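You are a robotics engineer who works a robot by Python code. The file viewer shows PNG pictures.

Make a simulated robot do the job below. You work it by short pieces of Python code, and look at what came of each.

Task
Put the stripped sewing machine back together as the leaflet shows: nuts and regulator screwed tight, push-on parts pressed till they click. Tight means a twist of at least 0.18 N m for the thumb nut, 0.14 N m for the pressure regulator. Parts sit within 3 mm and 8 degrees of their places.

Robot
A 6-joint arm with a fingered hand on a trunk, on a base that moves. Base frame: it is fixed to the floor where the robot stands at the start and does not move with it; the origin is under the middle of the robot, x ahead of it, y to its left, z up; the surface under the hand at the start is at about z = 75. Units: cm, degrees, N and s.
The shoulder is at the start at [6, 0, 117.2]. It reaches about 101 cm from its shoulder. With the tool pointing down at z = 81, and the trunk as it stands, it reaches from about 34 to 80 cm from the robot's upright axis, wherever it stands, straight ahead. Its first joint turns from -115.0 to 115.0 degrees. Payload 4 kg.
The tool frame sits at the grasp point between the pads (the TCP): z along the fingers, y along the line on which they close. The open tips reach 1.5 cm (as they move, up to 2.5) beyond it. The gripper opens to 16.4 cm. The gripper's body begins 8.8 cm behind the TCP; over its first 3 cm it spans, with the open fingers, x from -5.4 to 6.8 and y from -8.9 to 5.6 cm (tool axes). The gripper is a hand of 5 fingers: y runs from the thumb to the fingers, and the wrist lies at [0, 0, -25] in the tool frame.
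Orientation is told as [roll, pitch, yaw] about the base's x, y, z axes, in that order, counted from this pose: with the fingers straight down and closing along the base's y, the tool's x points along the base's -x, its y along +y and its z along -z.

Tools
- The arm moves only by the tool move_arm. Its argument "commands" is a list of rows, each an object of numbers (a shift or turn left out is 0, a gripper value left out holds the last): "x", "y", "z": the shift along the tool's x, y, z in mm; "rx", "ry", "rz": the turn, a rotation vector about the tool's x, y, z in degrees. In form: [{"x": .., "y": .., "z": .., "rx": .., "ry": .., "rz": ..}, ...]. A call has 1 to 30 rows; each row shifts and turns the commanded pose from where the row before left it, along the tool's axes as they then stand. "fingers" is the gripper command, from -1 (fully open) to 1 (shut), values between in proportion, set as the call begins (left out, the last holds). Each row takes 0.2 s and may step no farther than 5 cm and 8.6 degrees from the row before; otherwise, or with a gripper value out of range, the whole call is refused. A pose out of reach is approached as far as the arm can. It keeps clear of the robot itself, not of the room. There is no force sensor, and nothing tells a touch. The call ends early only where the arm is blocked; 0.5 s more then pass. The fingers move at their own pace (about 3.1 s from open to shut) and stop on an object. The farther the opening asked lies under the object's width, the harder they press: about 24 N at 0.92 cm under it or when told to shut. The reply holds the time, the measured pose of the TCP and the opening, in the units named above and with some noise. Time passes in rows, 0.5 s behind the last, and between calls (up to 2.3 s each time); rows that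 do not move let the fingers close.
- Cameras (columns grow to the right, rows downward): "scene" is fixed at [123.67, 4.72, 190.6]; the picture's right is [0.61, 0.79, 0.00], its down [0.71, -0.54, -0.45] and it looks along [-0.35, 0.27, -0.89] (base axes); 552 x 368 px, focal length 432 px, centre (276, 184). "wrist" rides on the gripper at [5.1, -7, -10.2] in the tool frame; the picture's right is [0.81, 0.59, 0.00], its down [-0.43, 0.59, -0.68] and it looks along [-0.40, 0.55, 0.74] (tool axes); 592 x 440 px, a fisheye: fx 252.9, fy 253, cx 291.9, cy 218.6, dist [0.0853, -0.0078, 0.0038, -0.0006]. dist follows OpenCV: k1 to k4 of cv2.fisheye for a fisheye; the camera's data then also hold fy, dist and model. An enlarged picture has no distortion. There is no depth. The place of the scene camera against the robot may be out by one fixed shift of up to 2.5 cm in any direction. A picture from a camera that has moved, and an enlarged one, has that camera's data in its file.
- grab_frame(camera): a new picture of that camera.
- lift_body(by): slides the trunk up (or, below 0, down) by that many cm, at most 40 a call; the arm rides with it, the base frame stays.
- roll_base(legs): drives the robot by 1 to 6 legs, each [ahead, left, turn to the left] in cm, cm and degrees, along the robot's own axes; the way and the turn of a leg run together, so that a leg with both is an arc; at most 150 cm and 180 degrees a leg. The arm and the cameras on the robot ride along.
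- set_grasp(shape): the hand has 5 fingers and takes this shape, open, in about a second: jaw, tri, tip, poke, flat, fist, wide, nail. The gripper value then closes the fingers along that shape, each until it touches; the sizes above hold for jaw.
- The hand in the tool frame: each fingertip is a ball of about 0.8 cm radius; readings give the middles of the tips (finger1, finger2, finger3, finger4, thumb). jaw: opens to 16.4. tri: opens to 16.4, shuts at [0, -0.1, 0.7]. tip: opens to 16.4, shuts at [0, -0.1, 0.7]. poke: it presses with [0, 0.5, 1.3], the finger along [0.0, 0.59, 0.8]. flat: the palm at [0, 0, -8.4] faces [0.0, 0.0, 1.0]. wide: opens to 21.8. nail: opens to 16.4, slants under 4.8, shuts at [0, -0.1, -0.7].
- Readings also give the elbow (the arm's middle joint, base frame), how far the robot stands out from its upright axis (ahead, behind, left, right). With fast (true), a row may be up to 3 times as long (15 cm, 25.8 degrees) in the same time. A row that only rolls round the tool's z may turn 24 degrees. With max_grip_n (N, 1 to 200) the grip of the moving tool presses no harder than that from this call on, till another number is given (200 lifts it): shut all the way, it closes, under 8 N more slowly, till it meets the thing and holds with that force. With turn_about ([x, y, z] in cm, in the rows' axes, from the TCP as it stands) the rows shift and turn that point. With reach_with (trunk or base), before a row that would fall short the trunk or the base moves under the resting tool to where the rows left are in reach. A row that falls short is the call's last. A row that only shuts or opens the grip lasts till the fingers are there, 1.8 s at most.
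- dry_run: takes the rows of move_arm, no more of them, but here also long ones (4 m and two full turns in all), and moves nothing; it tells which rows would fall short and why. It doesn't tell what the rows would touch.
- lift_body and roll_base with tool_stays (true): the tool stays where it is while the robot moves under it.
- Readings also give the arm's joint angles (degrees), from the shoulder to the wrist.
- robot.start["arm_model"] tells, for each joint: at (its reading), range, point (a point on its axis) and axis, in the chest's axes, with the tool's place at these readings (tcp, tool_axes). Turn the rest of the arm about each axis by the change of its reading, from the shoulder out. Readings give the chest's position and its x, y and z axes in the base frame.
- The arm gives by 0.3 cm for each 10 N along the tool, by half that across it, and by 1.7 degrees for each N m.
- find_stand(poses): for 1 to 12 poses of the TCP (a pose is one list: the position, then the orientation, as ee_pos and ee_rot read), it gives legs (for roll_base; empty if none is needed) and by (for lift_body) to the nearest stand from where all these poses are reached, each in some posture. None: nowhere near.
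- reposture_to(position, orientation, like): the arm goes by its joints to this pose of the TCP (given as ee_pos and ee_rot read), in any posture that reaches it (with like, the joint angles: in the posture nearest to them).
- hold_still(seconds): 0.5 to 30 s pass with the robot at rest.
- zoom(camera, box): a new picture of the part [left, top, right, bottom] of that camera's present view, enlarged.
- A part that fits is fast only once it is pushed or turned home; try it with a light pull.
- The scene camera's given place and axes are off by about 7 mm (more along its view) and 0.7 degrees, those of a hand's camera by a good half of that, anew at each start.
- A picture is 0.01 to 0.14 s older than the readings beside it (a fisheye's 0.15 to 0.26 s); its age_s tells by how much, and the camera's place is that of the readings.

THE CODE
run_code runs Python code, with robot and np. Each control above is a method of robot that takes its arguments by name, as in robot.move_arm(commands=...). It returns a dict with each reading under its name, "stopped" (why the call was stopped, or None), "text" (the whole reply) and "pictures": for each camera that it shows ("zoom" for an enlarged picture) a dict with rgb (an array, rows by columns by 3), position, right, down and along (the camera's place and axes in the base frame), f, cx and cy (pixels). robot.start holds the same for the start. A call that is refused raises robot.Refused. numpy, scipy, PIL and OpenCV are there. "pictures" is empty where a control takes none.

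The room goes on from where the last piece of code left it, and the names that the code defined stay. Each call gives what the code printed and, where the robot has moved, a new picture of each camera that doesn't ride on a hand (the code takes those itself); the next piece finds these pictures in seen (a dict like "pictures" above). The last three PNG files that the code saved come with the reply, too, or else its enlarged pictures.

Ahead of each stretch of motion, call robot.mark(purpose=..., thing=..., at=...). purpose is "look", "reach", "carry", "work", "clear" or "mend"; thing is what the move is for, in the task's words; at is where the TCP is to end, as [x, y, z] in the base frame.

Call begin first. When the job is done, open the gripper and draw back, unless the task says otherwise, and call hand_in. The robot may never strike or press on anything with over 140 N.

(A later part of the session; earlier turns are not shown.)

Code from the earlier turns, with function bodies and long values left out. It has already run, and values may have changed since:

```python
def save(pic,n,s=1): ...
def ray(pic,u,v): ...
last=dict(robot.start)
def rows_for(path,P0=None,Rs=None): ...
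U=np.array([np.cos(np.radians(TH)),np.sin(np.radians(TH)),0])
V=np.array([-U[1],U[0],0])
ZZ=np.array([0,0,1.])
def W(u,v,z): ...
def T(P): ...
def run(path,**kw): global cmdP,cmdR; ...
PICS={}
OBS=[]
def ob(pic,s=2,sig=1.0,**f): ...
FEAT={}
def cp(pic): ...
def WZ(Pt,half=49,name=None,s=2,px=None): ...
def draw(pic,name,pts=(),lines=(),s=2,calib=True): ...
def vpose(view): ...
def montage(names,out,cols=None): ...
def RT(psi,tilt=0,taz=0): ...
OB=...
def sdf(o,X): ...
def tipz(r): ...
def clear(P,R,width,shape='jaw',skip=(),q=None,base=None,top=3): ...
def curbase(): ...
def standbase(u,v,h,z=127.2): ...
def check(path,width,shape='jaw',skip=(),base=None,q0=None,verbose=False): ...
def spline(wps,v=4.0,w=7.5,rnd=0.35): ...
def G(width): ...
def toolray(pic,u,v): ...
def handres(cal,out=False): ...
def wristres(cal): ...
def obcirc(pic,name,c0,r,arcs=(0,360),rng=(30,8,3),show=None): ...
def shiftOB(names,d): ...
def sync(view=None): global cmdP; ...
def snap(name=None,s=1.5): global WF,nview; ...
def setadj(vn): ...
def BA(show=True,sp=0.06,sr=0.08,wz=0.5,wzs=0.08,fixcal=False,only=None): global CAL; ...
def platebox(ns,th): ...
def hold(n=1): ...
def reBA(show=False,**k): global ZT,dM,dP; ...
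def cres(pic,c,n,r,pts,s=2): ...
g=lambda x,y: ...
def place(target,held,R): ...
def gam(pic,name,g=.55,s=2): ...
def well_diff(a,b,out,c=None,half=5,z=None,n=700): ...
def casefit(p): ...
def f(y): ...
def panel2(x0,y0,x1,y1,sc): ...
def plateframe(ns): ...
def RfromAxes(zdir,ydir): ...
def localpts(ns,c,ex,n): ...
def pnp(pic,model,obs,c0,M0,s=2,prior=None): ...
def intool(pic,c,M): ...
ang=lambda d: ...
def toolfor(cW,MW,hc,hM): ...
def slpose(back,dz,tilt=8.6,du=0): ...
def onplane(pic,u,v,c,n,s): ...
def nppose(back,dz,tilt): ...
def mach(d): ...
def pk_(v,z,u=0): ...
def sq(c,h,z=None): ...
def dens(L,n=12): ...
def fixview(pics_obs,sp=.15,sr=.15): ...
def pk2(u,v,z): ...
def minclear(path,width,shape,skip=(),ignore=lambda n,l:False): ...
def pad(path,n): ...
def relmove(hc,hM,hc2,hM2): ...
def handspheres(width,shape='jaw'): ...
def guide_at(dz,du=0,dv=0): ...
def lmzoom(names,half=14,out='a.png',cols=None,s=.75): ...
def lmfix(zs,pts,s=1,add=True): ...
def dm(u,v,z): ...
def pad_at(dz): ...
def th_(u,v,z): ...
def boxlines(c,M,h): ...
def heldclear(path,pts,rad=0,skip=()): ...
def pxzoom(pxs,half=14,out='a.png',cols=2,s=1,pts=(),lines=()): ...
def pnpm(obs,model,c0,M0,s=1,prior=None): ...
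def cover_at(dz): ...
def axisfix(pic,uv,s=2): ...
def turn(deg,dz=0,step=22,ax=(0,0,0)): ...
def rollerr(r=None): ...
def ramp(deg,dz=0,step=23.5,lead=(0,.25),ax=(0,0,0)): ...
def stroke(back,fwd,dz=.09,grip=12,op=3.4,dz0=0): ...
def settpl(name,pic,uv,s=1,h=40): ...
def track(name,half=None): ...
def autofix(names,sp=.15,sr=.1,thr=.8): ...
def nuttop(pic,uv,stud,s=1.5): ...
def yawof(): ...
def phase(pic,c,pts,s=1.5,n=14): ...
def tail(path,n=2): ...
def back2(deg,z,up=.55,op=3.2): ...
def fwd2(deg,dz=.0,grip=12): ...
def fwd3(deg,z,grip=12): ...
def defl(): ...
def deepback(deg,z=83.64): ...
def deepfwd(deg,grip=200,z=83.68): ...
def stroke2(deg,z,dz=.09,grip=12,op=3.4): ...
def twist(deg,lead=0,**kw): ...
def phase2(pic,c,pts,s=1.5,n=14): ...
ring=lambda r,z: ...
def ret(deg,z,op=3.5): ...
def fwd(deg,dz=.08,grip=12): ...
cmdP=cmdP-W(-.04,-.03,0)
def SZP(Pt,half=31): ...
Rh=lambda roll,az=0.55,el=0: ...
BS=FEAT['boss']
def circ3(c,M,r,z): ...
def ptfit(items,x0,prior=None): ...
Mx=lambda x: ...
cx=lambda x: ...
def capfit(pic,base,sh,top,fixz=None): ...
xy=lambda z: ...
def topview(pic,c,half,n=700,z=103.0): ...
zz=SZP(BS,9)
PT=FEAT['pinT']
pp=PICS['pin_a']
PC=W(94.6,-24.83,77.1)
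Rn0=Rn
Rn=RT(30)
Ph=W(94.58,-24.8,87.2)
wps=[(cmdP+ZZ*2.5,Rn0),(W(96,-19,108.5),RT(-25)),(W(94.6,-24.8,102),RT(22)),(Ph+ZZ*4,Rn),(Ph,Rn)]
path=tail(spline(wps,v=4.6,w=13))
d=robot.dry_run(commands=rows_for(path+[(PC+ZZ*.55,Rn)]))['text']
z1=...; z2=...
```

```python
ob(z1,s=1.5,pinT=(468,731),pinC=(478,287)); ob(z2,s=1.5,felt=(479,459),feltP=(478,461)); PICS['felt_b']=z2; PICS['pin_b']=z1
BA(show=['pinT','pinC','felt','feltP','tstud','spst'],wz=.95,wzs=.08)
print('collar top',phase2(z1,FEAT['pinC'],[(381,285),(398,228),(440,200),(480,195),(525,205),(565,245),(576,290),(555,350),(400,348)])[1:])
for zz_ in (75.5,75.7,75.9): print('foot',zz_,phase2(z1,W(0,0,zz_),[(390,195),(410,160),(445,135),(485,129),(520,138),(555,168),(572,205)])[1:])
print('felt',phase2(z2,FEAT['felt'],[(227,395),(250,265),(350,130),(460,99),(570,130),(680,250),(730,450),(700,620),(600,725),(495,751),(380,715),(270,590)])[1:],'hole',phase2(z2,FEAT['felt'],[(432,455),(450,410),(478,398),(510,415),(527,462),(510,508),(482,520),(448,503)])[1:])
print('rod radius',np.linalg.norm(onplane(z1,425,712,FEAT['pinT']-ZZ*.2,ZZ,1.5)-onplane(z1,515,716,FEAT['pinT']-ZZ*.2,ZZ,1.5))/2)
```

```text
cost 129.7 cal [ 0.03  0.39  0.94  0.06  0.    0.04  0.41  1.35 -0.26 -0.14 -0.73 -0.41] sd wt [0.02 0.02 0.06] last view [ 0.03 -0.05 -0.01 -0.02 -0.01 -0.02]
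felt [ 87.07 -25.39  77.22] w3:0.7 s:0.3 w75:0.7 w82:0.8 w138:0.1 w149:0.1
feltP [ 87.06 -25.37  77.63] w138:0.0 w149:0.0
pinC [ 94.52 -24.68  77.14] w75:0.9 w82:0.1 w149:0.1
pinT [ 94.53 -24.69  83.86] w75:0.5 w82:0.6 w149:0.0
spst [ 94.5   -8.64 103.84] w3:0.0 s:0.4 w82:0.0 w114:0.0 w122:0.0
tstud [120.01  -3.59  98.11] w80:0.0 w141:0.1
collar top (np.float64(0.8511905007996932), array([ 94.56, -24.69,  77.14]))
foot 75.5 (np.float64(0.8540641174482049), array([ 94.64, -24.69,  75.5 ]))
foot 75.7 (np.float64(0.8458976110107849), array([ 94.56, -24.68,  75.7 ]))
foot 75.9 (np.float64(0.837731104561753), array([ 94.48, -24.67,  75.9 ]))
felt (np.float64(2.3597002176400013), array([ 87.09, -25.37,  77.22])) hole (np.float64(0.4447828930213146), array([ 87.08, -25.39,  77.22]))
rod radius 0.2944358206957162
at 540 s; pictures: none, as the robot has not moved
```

```python
sync(); PC=W(94.55,-24.69,77.14); Pg=PC+ZZ*.5
path=tail(spline([(Pg+ZZ*7,Rn),(Pg+ZZ*1.5,Rn),(Pg,Rn)],v=2.6)); check(path,3.8,skip=('p_pin',))
r=run(path)
r=run(hold(),fingers=1,max_grip_n=10); defl()
snap('w.png'); z1=WZ(PC,half=36,name='z1.png',s=1.5)
```

```text
sync [-0.17  0.1   0.  ]
ikerr 0.00 q end [ 19.  78.   0.  52.  -0.  50. -49.] j6 [50. 53.] maxstep 3.0 [(0.1, 'p_board', 'nail'), (0.9, 'table', 'nail'), (1.0, 'p_felt', 'f5'), (4.2, 'pillar', 'f2')]
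t 541.0 stop None T [ 94.71 -24.62  77.77] err(uvz) [0.16 0.07 0.13] rot [0.2, 0.0, -38.4] rerr [ 0.16 -0.12 -0.  ] w 3.73 q [19.1, 77.4, 0.0, 53.0, 0.1, 49.4, -49.0]
t 542.7 stop None T [ 94.74 -24.59  77.77] err(uvz) [0.19 0.1  0.13] rot [0.2, 0.0, -38.4] rerr [ 0.16 -0.12 -0.  ] w 1.32 q [19.0, 77.4, 0.0, 53.0, 0.1, 49.4, -49.0]
defl [ 3.5 -1.1 -0.9  3.8 -0.8] r [1.35 1.44 1.48 1.4  1.35] z [0.74 0.64 0.57 0.65 0.5 ] roll -0.0
at 543 s; pictures: scene, w.png, z1.png
```

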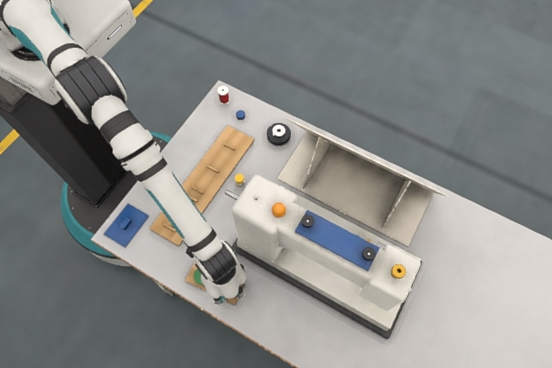

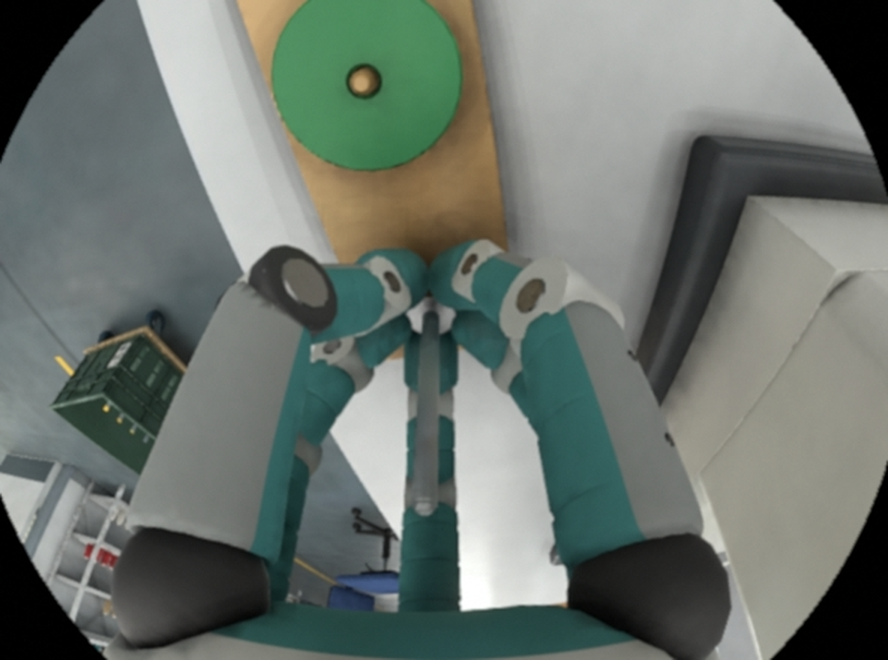

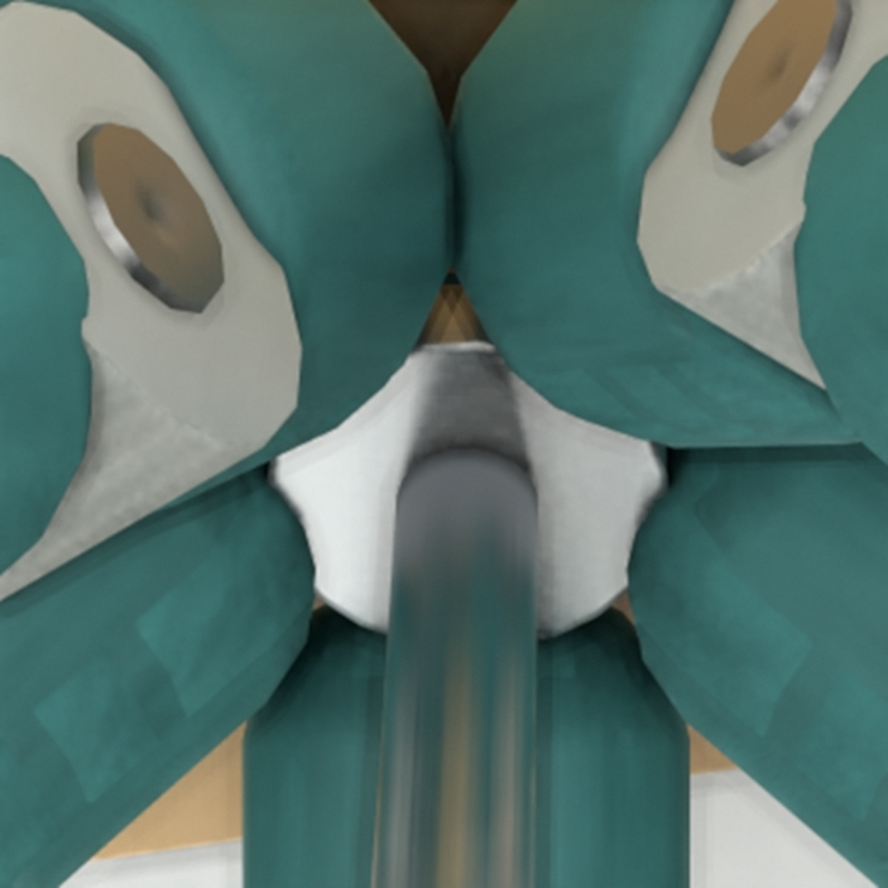

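```python
zt0=WZ(None,px=np.array([425,505])/1.5,half=16)
OB.pop('p_pin',None); SP=FEAT['spst']; Rs_=RT(0); Ph=SP+ZZ*3.6
robot.mark(purpose='carry',thing='spool pin',at=[float(SP[0]),float(SP[1]),105.0])
P_=cmdP.copy(); first=[(P_+ZZ*d,Rn) for d in (.3,1.0,2.0,3.5)]
rest=spline(((P_+ZZ*3.5,Rn),(W(94.5,-24.2,100),RT(18)),(W(94.5,-17,109),RT(6)),(Ph+ZZ*1.6,Rs_),(Ph,Rs_)),v=4.5)
path=first+tail(rest); print(len(path)); check(path,1.4); print(heldclear(path[4:],[[0,0,1.3]],1.1))
r=run(path); defl()
snap('w.png'); z1=WZ(None,px=np.array([431,295])/1.5,half=40); draw(z1,'z1.png',pts=['spst'],s=1.5)
zt=WZ(None,px=np.array([425,505])/1.5,half=16); save(zt0,'t0.png',1); save(zt,'t1.png',1); montage(['t0.png','t1.png'],'a.png',2)
```

```text
16
ikerr 0.00 q end [ 6. 43.  0. 72. -0. 65. -5.] j6 [50. 68.] maxstep 7.0 [(0.5, 'p_board', 'nail'), (1.3, 'table', 'nail'), (1.7, 'p_felt', 'f5'), (1.9, 'spst', 'nail')]
(1.1, 'spst')
t 546.9 stop None T [ 94.6   -8.66 107.53] err(uvz) [ 0.1  -0.02  0.09] rot [-0.2, 0.3, -68.0] rerr [0.2 0.3 0.4] w 1.38 q [5.8, 42.5, 0.0, 71.6, 0.2, 66.1, -6.1]
defl [-7.  -0.1 -0.9  1.4 -1.3] r [1.32 1.32 1.48 1.51 1.29] z [0.68 0.6  0.57 0.6  0.63] roll -0.4
at 547 s; pictures: scene, w.png, z1.png, a.png
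```

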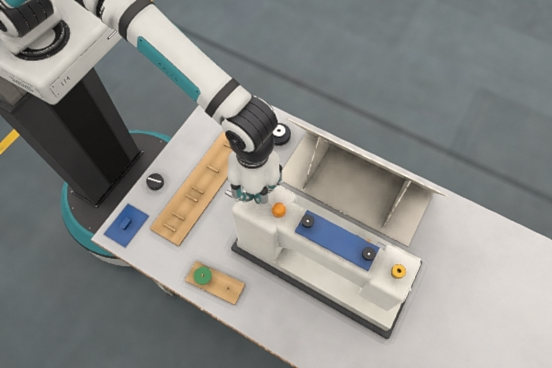

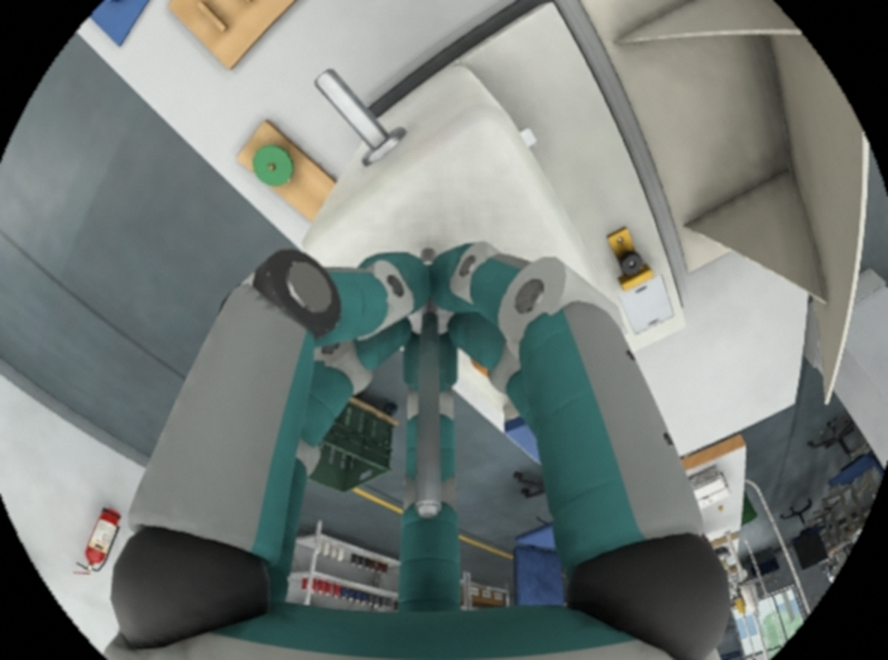

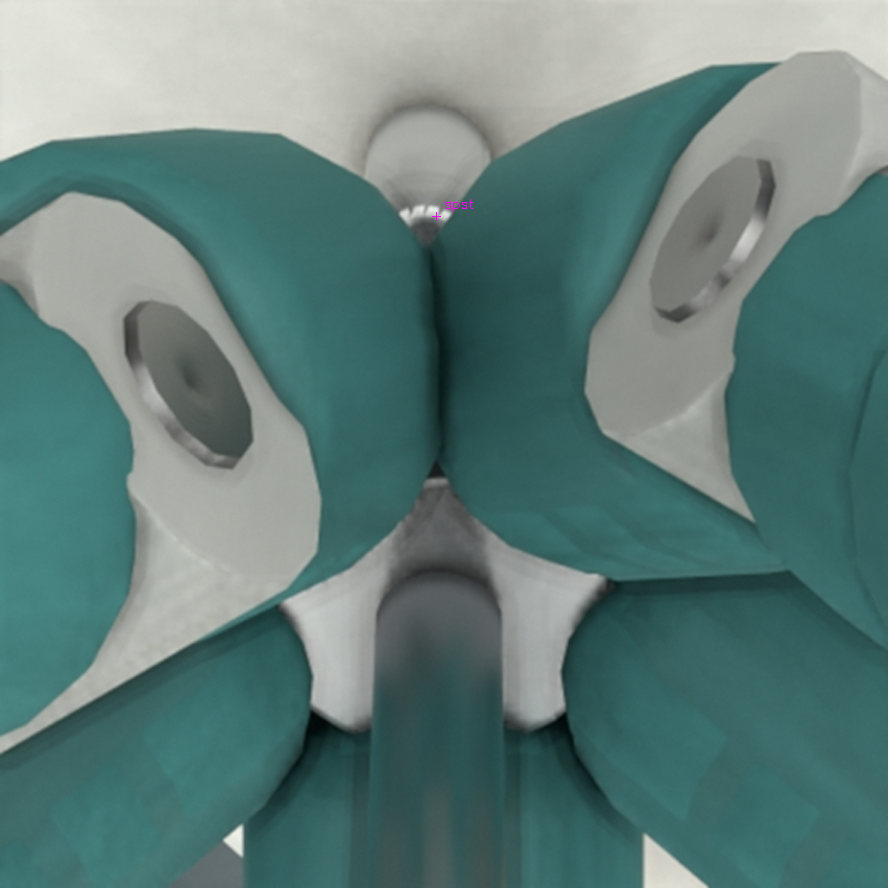

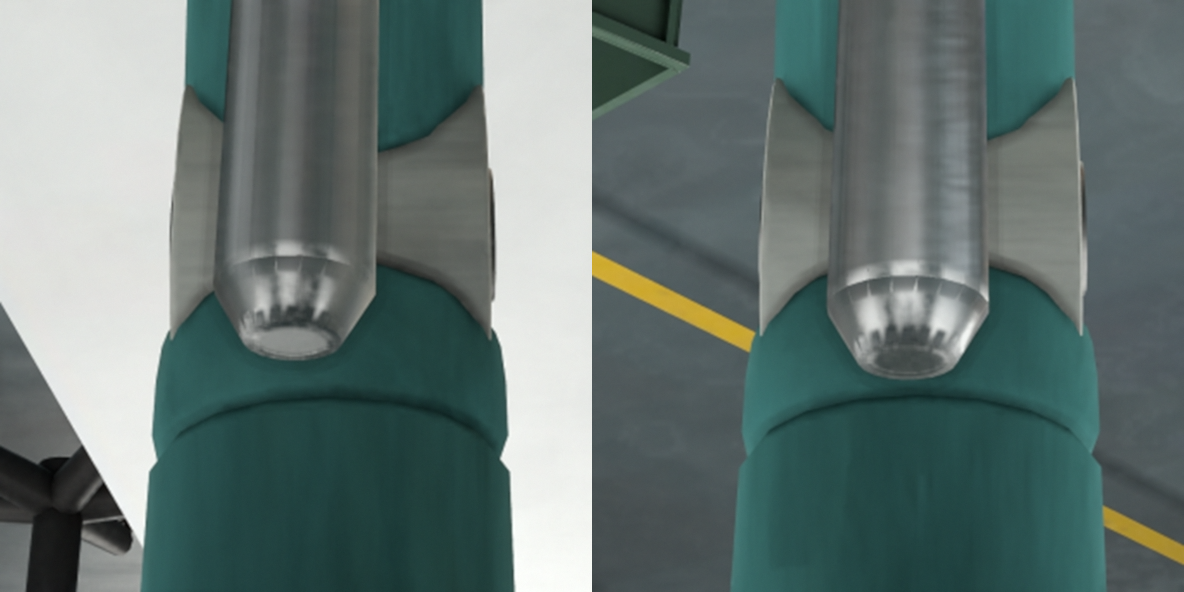

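```python
PICS['shaft_a']=WZ(None,px=np.array([360,117])/1.5,half=42,name='z2.png',s=1.5); PICS['dsh_b']=WZ(None,px=np.array([528,137])/1.5,half=14)
zs=lmzoom(['feltP'],half=14,out='a.png',cols=1,s=1)
fixview([(z1,{'spst':(427*2/1.5,238*2/1.5)})])
Pv,Rv=vpose(WF['view'])
def rayT(pic,uv,s): 
    Pv,Rv=vpose(pic['view']); o,d=ray(cp(pic),uv[0]/s,uv[1]/s); return Rv.T@(o-Pv),Rv.T@d
o1,d1=rayT(z1,(440,617),1.5); o2,d2=rayT(zt,(314,361),1)
t_=np.array(last['fingertips']); A=np.c_[2*t_[:,:2],np.ones(5)]; c=np.linalg.lstsq(A,(t_[:,:2]**2).sum(1),rcond=None)[0]; print('tips circle',c[:2])
for zc in (.45,.5,.55,.6,.65):
    a=o1+d1*(zc-o1[2])/d1[2]; ts=np.linspace(5,14,9000); k=np.abs(np.linalg.norm(o2+ts[:,None]*d2-a,axis=1)-6.72); ks=[k[:4000].argmin(),4000+k[4000:].argmin()]
    print(zc,a,[ (np.round(o2+ts[i]*d2,2),round(k[i],2)) for i in ks])
print('axis',axisfix(z1,(440,617),1.5)[2],axisfix(zt,(314,361),1)[2],'on the holder',axisfix(zt0,(290,342),1)[2])
print('stud in tool',Rv.T@(SP-Pv))
```

```text
fix [-0.05  0.09 -0.06] [0.02 0.03 0.01] res mm [0.03]
tips circle [-0.11  0.04]
0.45 [0.   0.01 0.45] [(array([ 0.14, -0.11, -6.27]), np.float64(0.0)), (array([-2.67,  3.54, -4.61]), np.float64(0.0))]
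0.5 [-0.03  0.04  0.5 ] [(array([ 0.06, -0.  , -6.22]), np.float64(0.0)), (array([-2.65,  3.52, -4.62]), np.float64(0.0))]
0.55 [-0.05  0.08  0.55] [(array([-0.01,  0.08, -6.18]), np.float64(0.01)), (array([-0.03,  0.11, -6.17]), np.float64(0.0))]
0.6 [-0.08  0.11  0.6 ] [(array([-0.01,  0.08, -6.18]), np.float64(0.06)), (array([-2.62,  3.47, -4.64]), np.float64(0.0))]
0.65 [-0.11  0.15  0.65] [(array([-0.01,  0.08, -6.18]), np.float64(0.11)), (array([-0.2 ,  0.33, -6.07]), np.float64(0.0))]
axis [0.01 0.   0.44] [ 0.03  0.03 -6.21] on the holder [-0.05 -0.04 -6.16]
stud in tool [-0.11 -0.04  3.69]
at 547 s; pictures: z2.png, a.png
```

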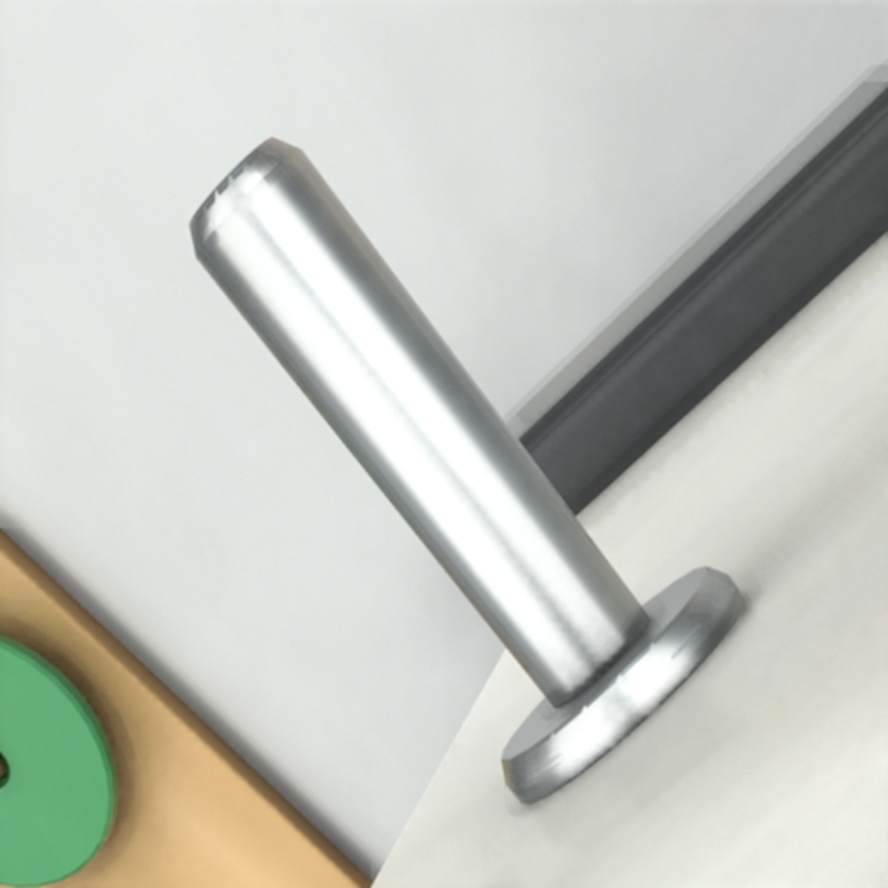

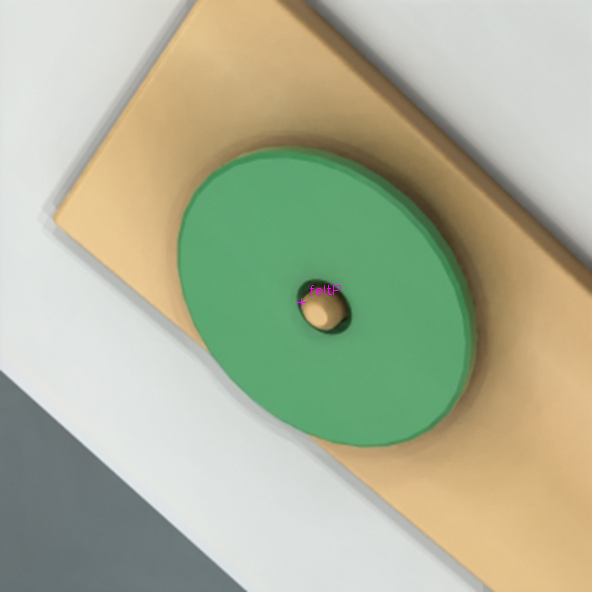

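```python
fixview([(z1,{'spst':(427*2/1.5,238*2/1.5)}),(zs['feltP'],{'feltP':(318*2,315*2)})]); ob(z1,s=1.5,spst=(427,238)); ob(zs['feltP'],s=1,feltP=(318,315))
ob(PICS['shaft_a'],s=1.5,shE=(230,178))
Pv,Rv=vpose(WF['view']); print('stud in tool',Rv.T@(SP-Pv)); sync()
hb=np.array([-.05,.05,1.94]); Pg=np.array([SP[0],SP[1],103.1])-Rs_@hb; print(T(Pg))
path=tail(spline([(Pg+ZZ*1.2,Rs_),(Pg,Rs_)],v=.6))
r=run(path); defl()
snap('w.png'); zt=WZ(None,px=np.array([425,505])/1.5,half=16,name='z1.png',s=1)
zz=SZP(SP+ZZ*1,9); save(zz,'s.png',1.5)
```

```text
fix [-0.09  0.21  0.12] [-0.27  0.14 -0.06] res mm [0.15 0.14]
stud in tool [-0.22  0.02  3.87]
sync [0.   0.22 0.27]
[ 94.45  -8.59 105.04]
t 548.7 stop None T [ 94.66  -8.77 105.42] err(uvz) [ 0.21 -0.18  0.38] rot [-0.1, 0.4, -68.0] rerr [0.33 0.24 0.4 ] w 1.29 q [5.9, 44.0, 0.0, 72.4, 0.4, 63.7, -6.3]
defl [-0.1 -0.1  4.8  2.7 -1.3] r [1.25 1.32 1.45 1.39 1.29] z [0.75 0.6  0.58 0.65 0.63] roll -0.4
at 549 s; pictures: scene, w.png, z1.png, s.png
```

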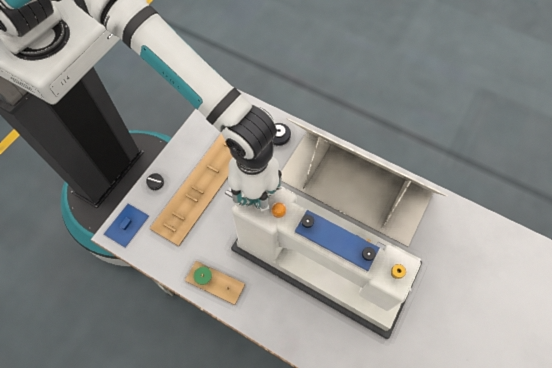

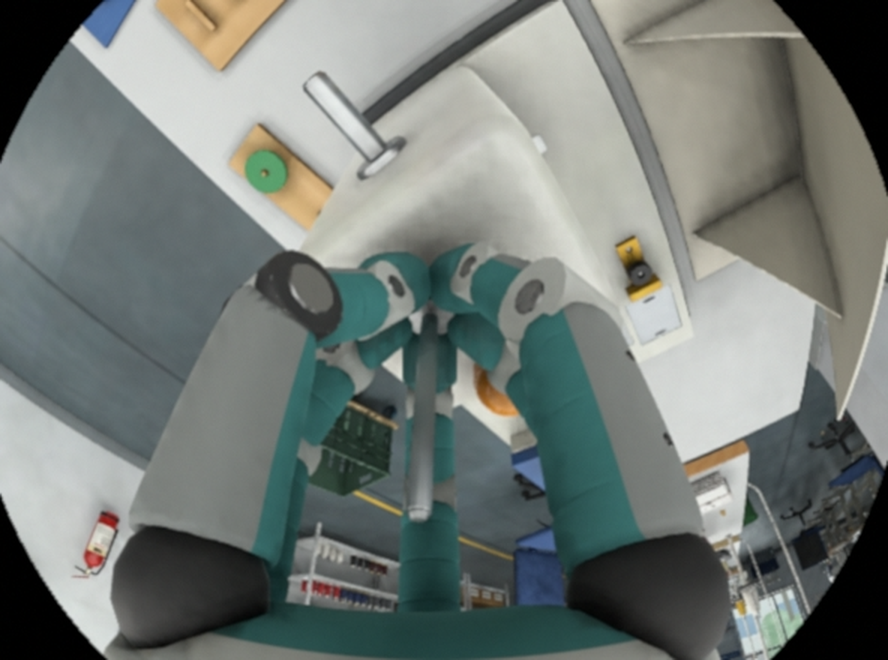

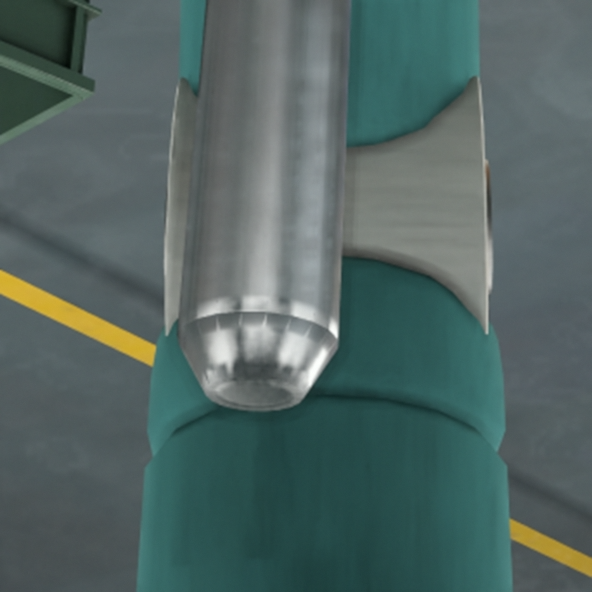

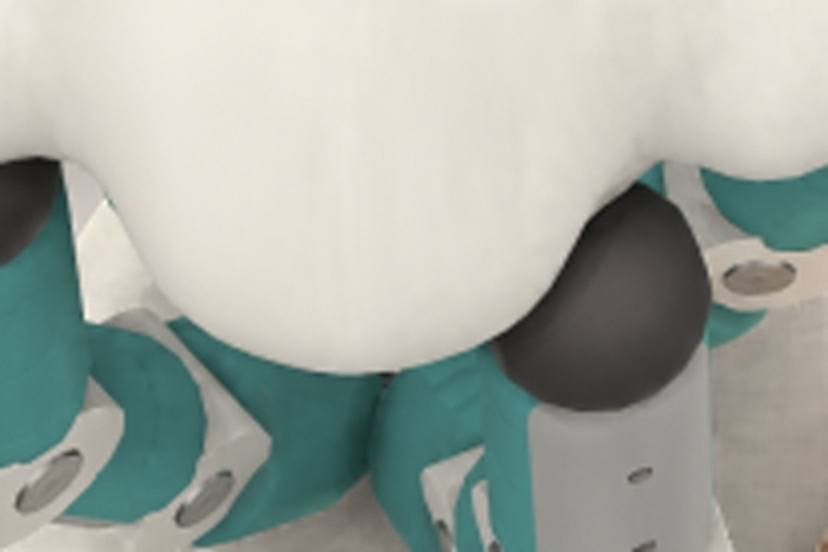

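```python
OBS[:]=[o for o in OBS if not(o[1]==PICS['shaft_a']['view'] and o[0] in('spst','feltP'))]
zs=lmzoom(['feltP','gpin'],half=14,out='a.png',cols=2,s=1)
PICS['shaft_b']=WZ(None,px=np.array([355,123])/1.5,half=44,name='z2.png',s=1.5); PICS['dsh_c']=WZ(None,px=np.array([538,144])/1.5,half=14,name='z3.png',s=1.25)
```

```text
at 549 s; pictures: a.png, z2.png, z3.png
```

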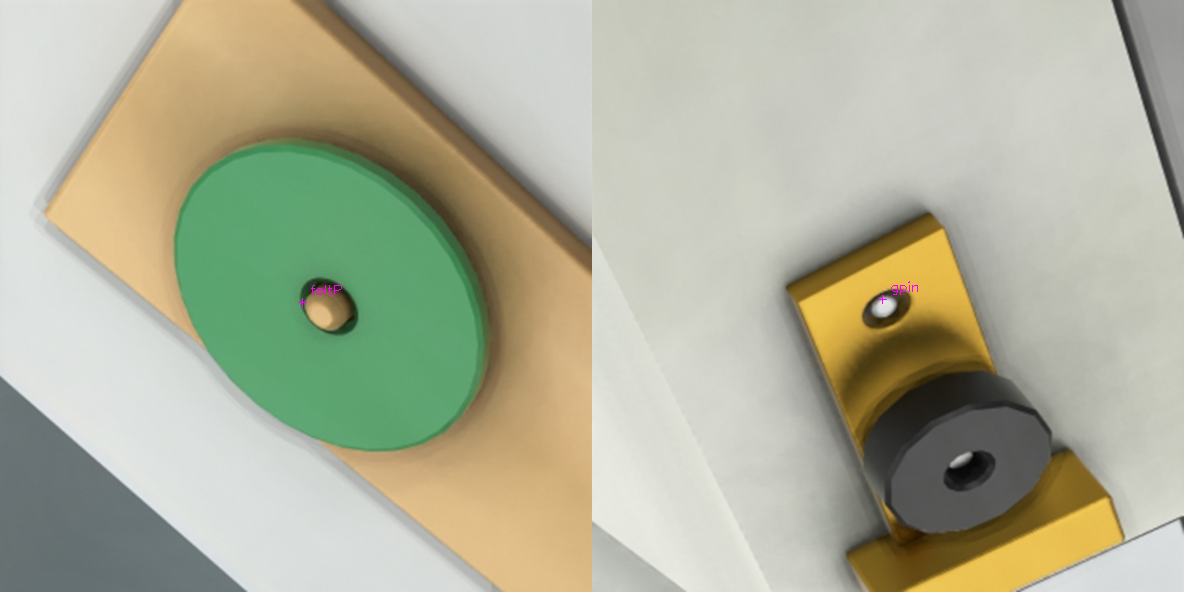

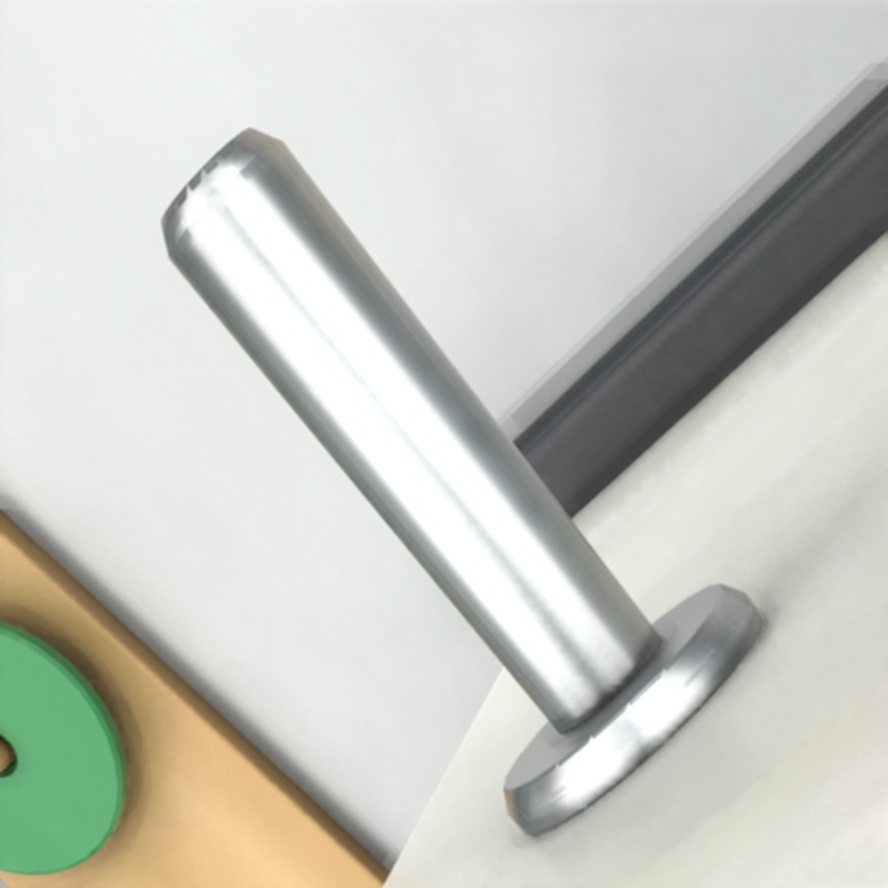

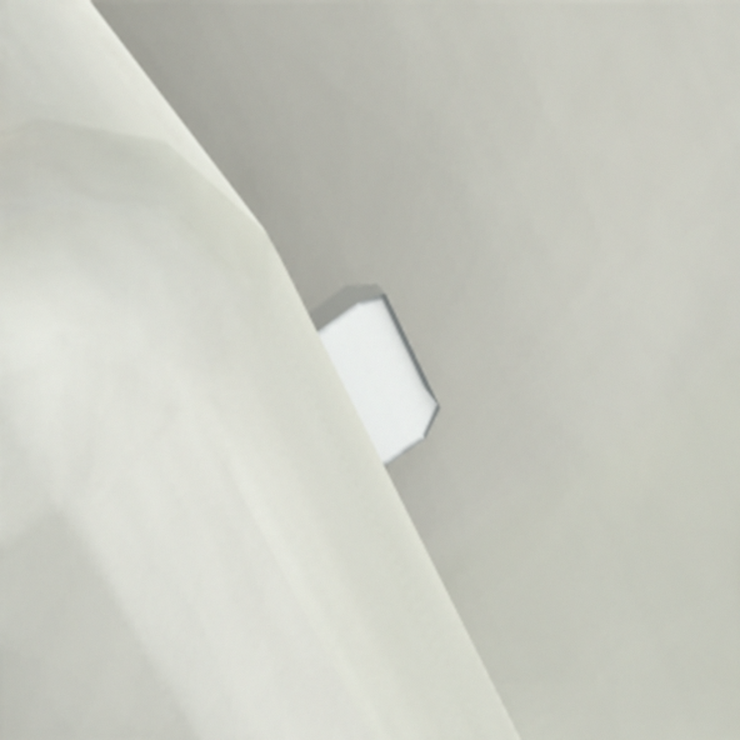

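```python
ob(PICS['dsh_c'],s=1.25,dsT1=(382,296),dsT2=(437,406)); ob(PICS['shaft_b'],s=1.5,shE=(203,172))
cmdP=cmdP-W(0,.22,.27); print(T(cmdP))
cmdP=cmdP+W(0,.44,.54); cmdP=cmdP-W(0,.44,.54)
```

```text
[ 94.45  -8.81 104.77]
at 549 s; pictures: none, as the robot has not moved
```

```python
robot.mark(purpose='work',thing='spool pin',at=[float(SP[0]),float(SP[1]),105.0])
P_=cmdP+W(0,.08,0); xy=lambda z: np.array([P_[0],P_[1],z])
r=run([(xy(z),Rs_) for z in (104.6,104.4,104.2,104.1,104.1)]); defl()
snap('w.png'); zt=WZ(None,px=np.array([425,505])/1.5,half=16,name='z1.png',s=1); z1=WZ(None,px=np.array([431,295])/1.5,half=40,name='z2.png',s=1.5)
```

```text
t 549.9 stop None T [ 94.55  -8.62 104.93] err(uvz) [0.09 0.11 0.83] rot [-0.1, 0.3, -67.9] rerr [0.24 0.2  0.5 ] w 1.3 q [5.8, 44.5, 0.0, 72.3, 0.3, 63.2, -6.2]
defl [-6.1 -0.1  4.8  2.7 -1.3] r [1.27 1.32 1.45 1.39 1.29] z [0.65 0.6  0.58 0.65 0.63] roll -0.5
at 550 s; pictures: scene, w.png, z1.png, z2.png
```

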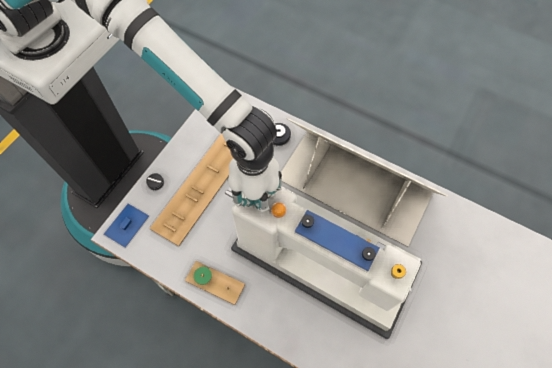

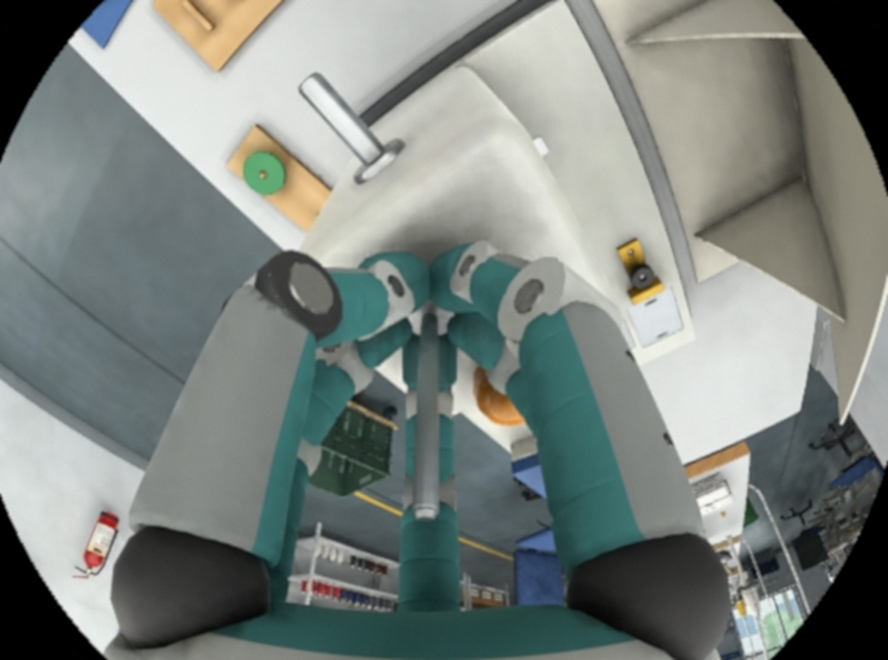

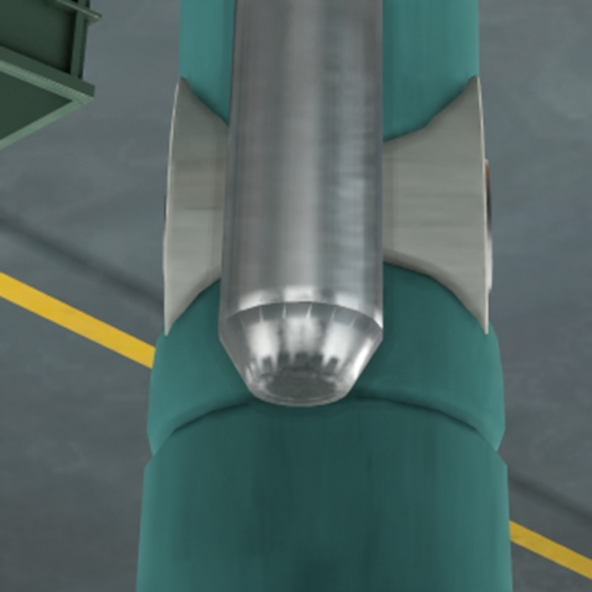

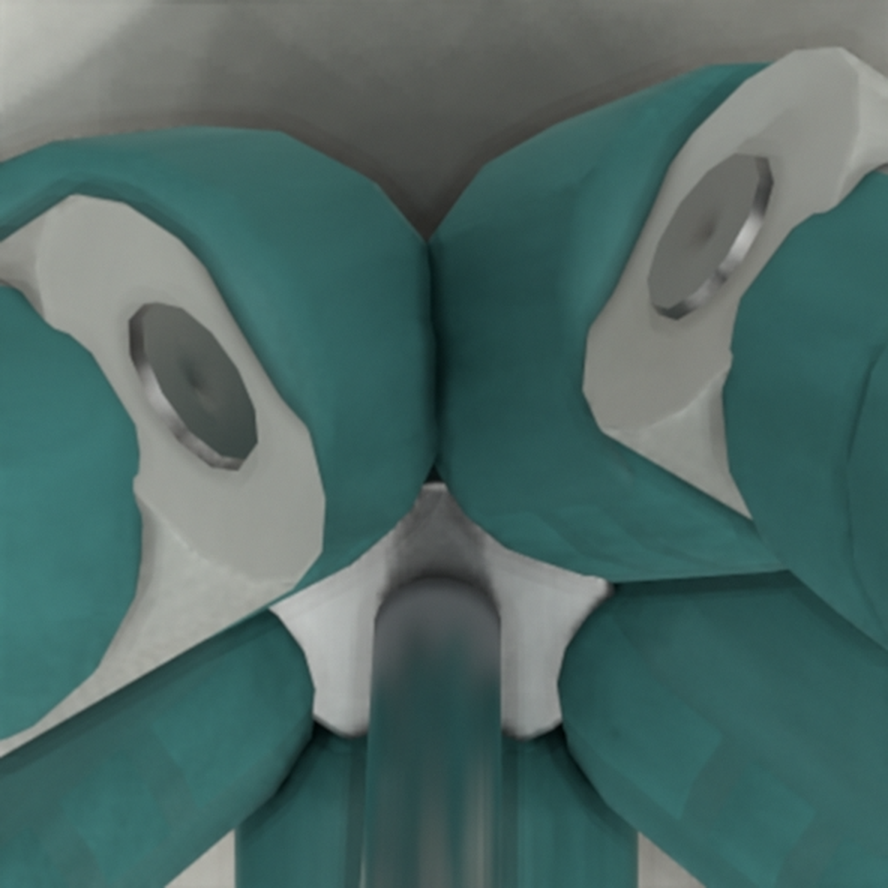

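```python
r=run([(xy(z),Rs_) for z in (103.9,103.75,103.75,104.2,104.6,104.8)])
snap(); zt1=WZ(None,px=np.array([425,505])/1.5,half=16); 
r=run([(xy(z),Rs_) for z in (104.8,104.81,104.82,105.0,105.3,105.6,105.75,105.75)],fingers=G(1.4),max_grip_n=1); defl()
snap('w.png'); zt=WZ(None,px=np.array([425,495])/1.5,half=24,name='z1.png',s=1); z1=WZ(None,px=np.array([431,295])/1.5,half=40,name='z2.png',s=1.5)
```

```text
t 551.6 stop None T [ 94.47  -8.58 104.96] err(uvz) [0.01 0.15 0.16] rot [0.0, 0.1, -68.5] rerr [ 0.09  0.04 -0.1 ] w 1.25 q [5.8, 43.9, 0.0, 73.2, 0.3, 62.8, -5.8]
t 553.5 stop None T [ 94.51  -8.79 105.9 ] err(uvz) [ 0.06 -0.06  0.15] rot [0.1, 0.1, -68.5] rerr [ 0.13 -0.06 -0.1 ] w 1.36 q [5.8, 43.2, 0.0, 72.8, 0.2, 63.8, -5.8]
defl [ 1.8 -1.8  3.4 -2.9  1.8] r [1.4  1.42 1.51 1.42 1.58] z [0.62 0.62 0.63 0.64 0.63] roll 0.1
at 554 s; pictures: scene, w.png, z1.png, z2.png
```

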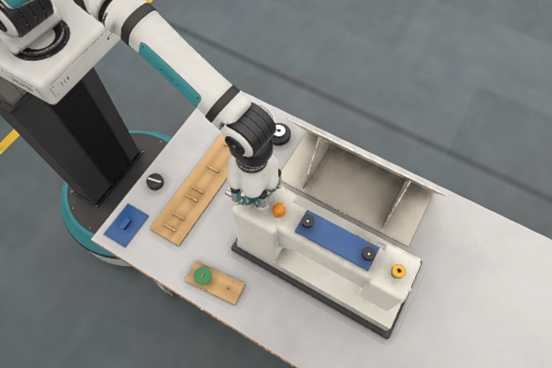

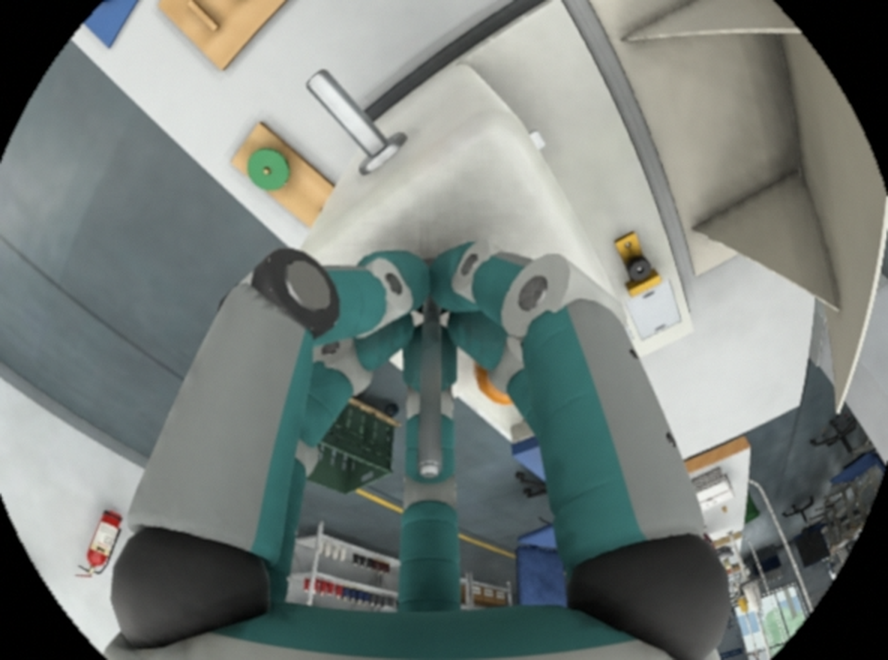

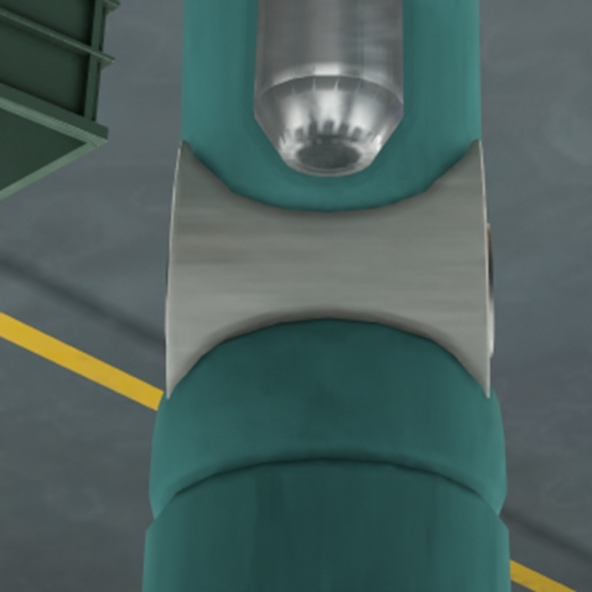

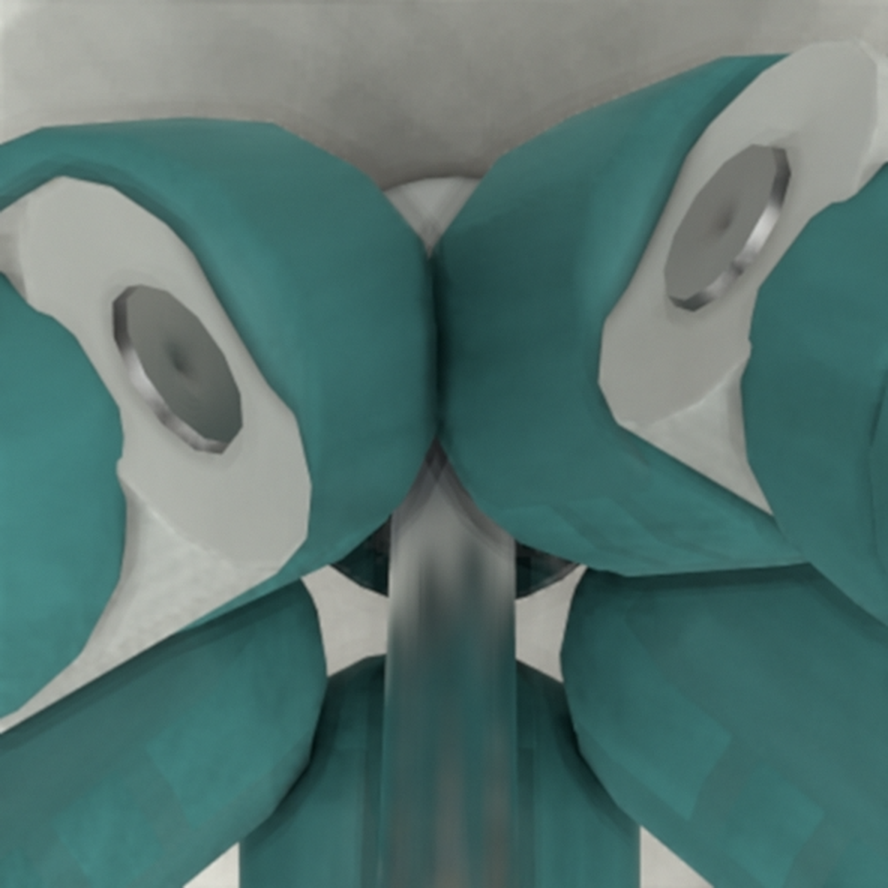

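```python
print('pin top rel stud',nuttop(zt,(328,152),SP,s=1),'→',T(SP+ZZ*nuttop(zt,(328,152),SP,s=1)[2]))
ob(zt,s=1,pinTop=(328,152))
OB.pop('spst',None); OB['pinC']=('cyl',np.array([SP[0],SP[1],103.75]),np.eye(3),.75,.86); OB['pinR']=('cyl',np.array([SP[0],SP[1],107.1]),np.eye(3),4.1,.3)
fa=PICS['felt_a']; FT=FEAT['felt']
print('top',phase2(fa,FT,[(176,240),(192,215),(240,207),(310,220),(390,255),(460,305),(503,360),(495,403),(450,416),(350,393),(250,335),(190,280)],s=1)[1:])
for zz_ in (77.0,76.85,76.7): print('low edge',zz_,phase2(fa,W(0,0,zz_),[(200,204),(243,195),(310,204),(390,238),(460,286),(508,335),(520,370)],s=1)[1:])
Rn=Rs_; Ph=FT+ZZ*3.8
wps=[(xy(113.6),Rn),(W(91,-19,112),Rn),(Ph+W(0,0,14),Rn),(Ph+ZZ*3,Rn),(Ph,Rn)]
P0=cmdP.copy(); first=[(xy(z),Rn) for z in (106.2,108,111,113.3)]
path=first+tail(spline(((xy(113.3),Rn),(W(93,-15,113.8),Rn),(W(88,-24.5,103),Rn),(Ph+ZZ*4,Rn),(Ph,Rn)),v=4.6)); print(len(path)); check(path,[3]+[4.5]+[6.0]*(len(path)-2))
```

```text
pin top rel stud [-0.09 -0.11  7.31] → [ 94.5   -8.64 111.15]
top (np.float64(2.3184771013859473), array([ 86.76, -25.09,  77.22]))
low edge 77.0 (np.float64(2.369919771749478), array([ 86.7 , -25.05,  77.  ]))
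low edge 76.85 (np.float64(2.400353399094445), array([ 86.87, -25.23,  76.85]))
low edge 76.7 (np.float64(2.430787026445367), array([ 87.04, -25.41,  76.7 ]))
17
ikerr 0.00 q end [ 22.  63.   0.  77.  -0.  39. -22.] j6 [39. 72.] maxstep 5.0 [(0.9, 'pinC', 'tip2'), (1.1, 'pinR', 'tip2'), (1.6, 'ocap', 'f2'), (1.6, 'pillar', 'nail')]
at 554 s; pictures: none, as the robot has not moved
```

```python
robot.mark(purpose='reach',thing='felt disc',at=[float(x) for x in FT+ZZ*.5])
r=run(path,fingers=G(6.0))
snap('w.png'); z1=WZ(FT,half=55); draw(z1,'z1.png',pts=['felt','feltP'],s=1.5)
zz=SZP(SP+ZZ*3,14); save(zz,'s.png',1.5)
```

```text
t 557.5 stop None T [ 87.24 -25.42  81.15] err(uvz) [ 0.16 -0.03  0.13] rot [0.1, 0.1, -68.5] rerr [ 0.13 -0.06 -0.1 ] w 6.05 q [22.0, 62.9, 0.0, 77.5, 0.4, 39.5, -22.2]
at 558 s; pictures: scene, w.png, z1.png, s.png
```

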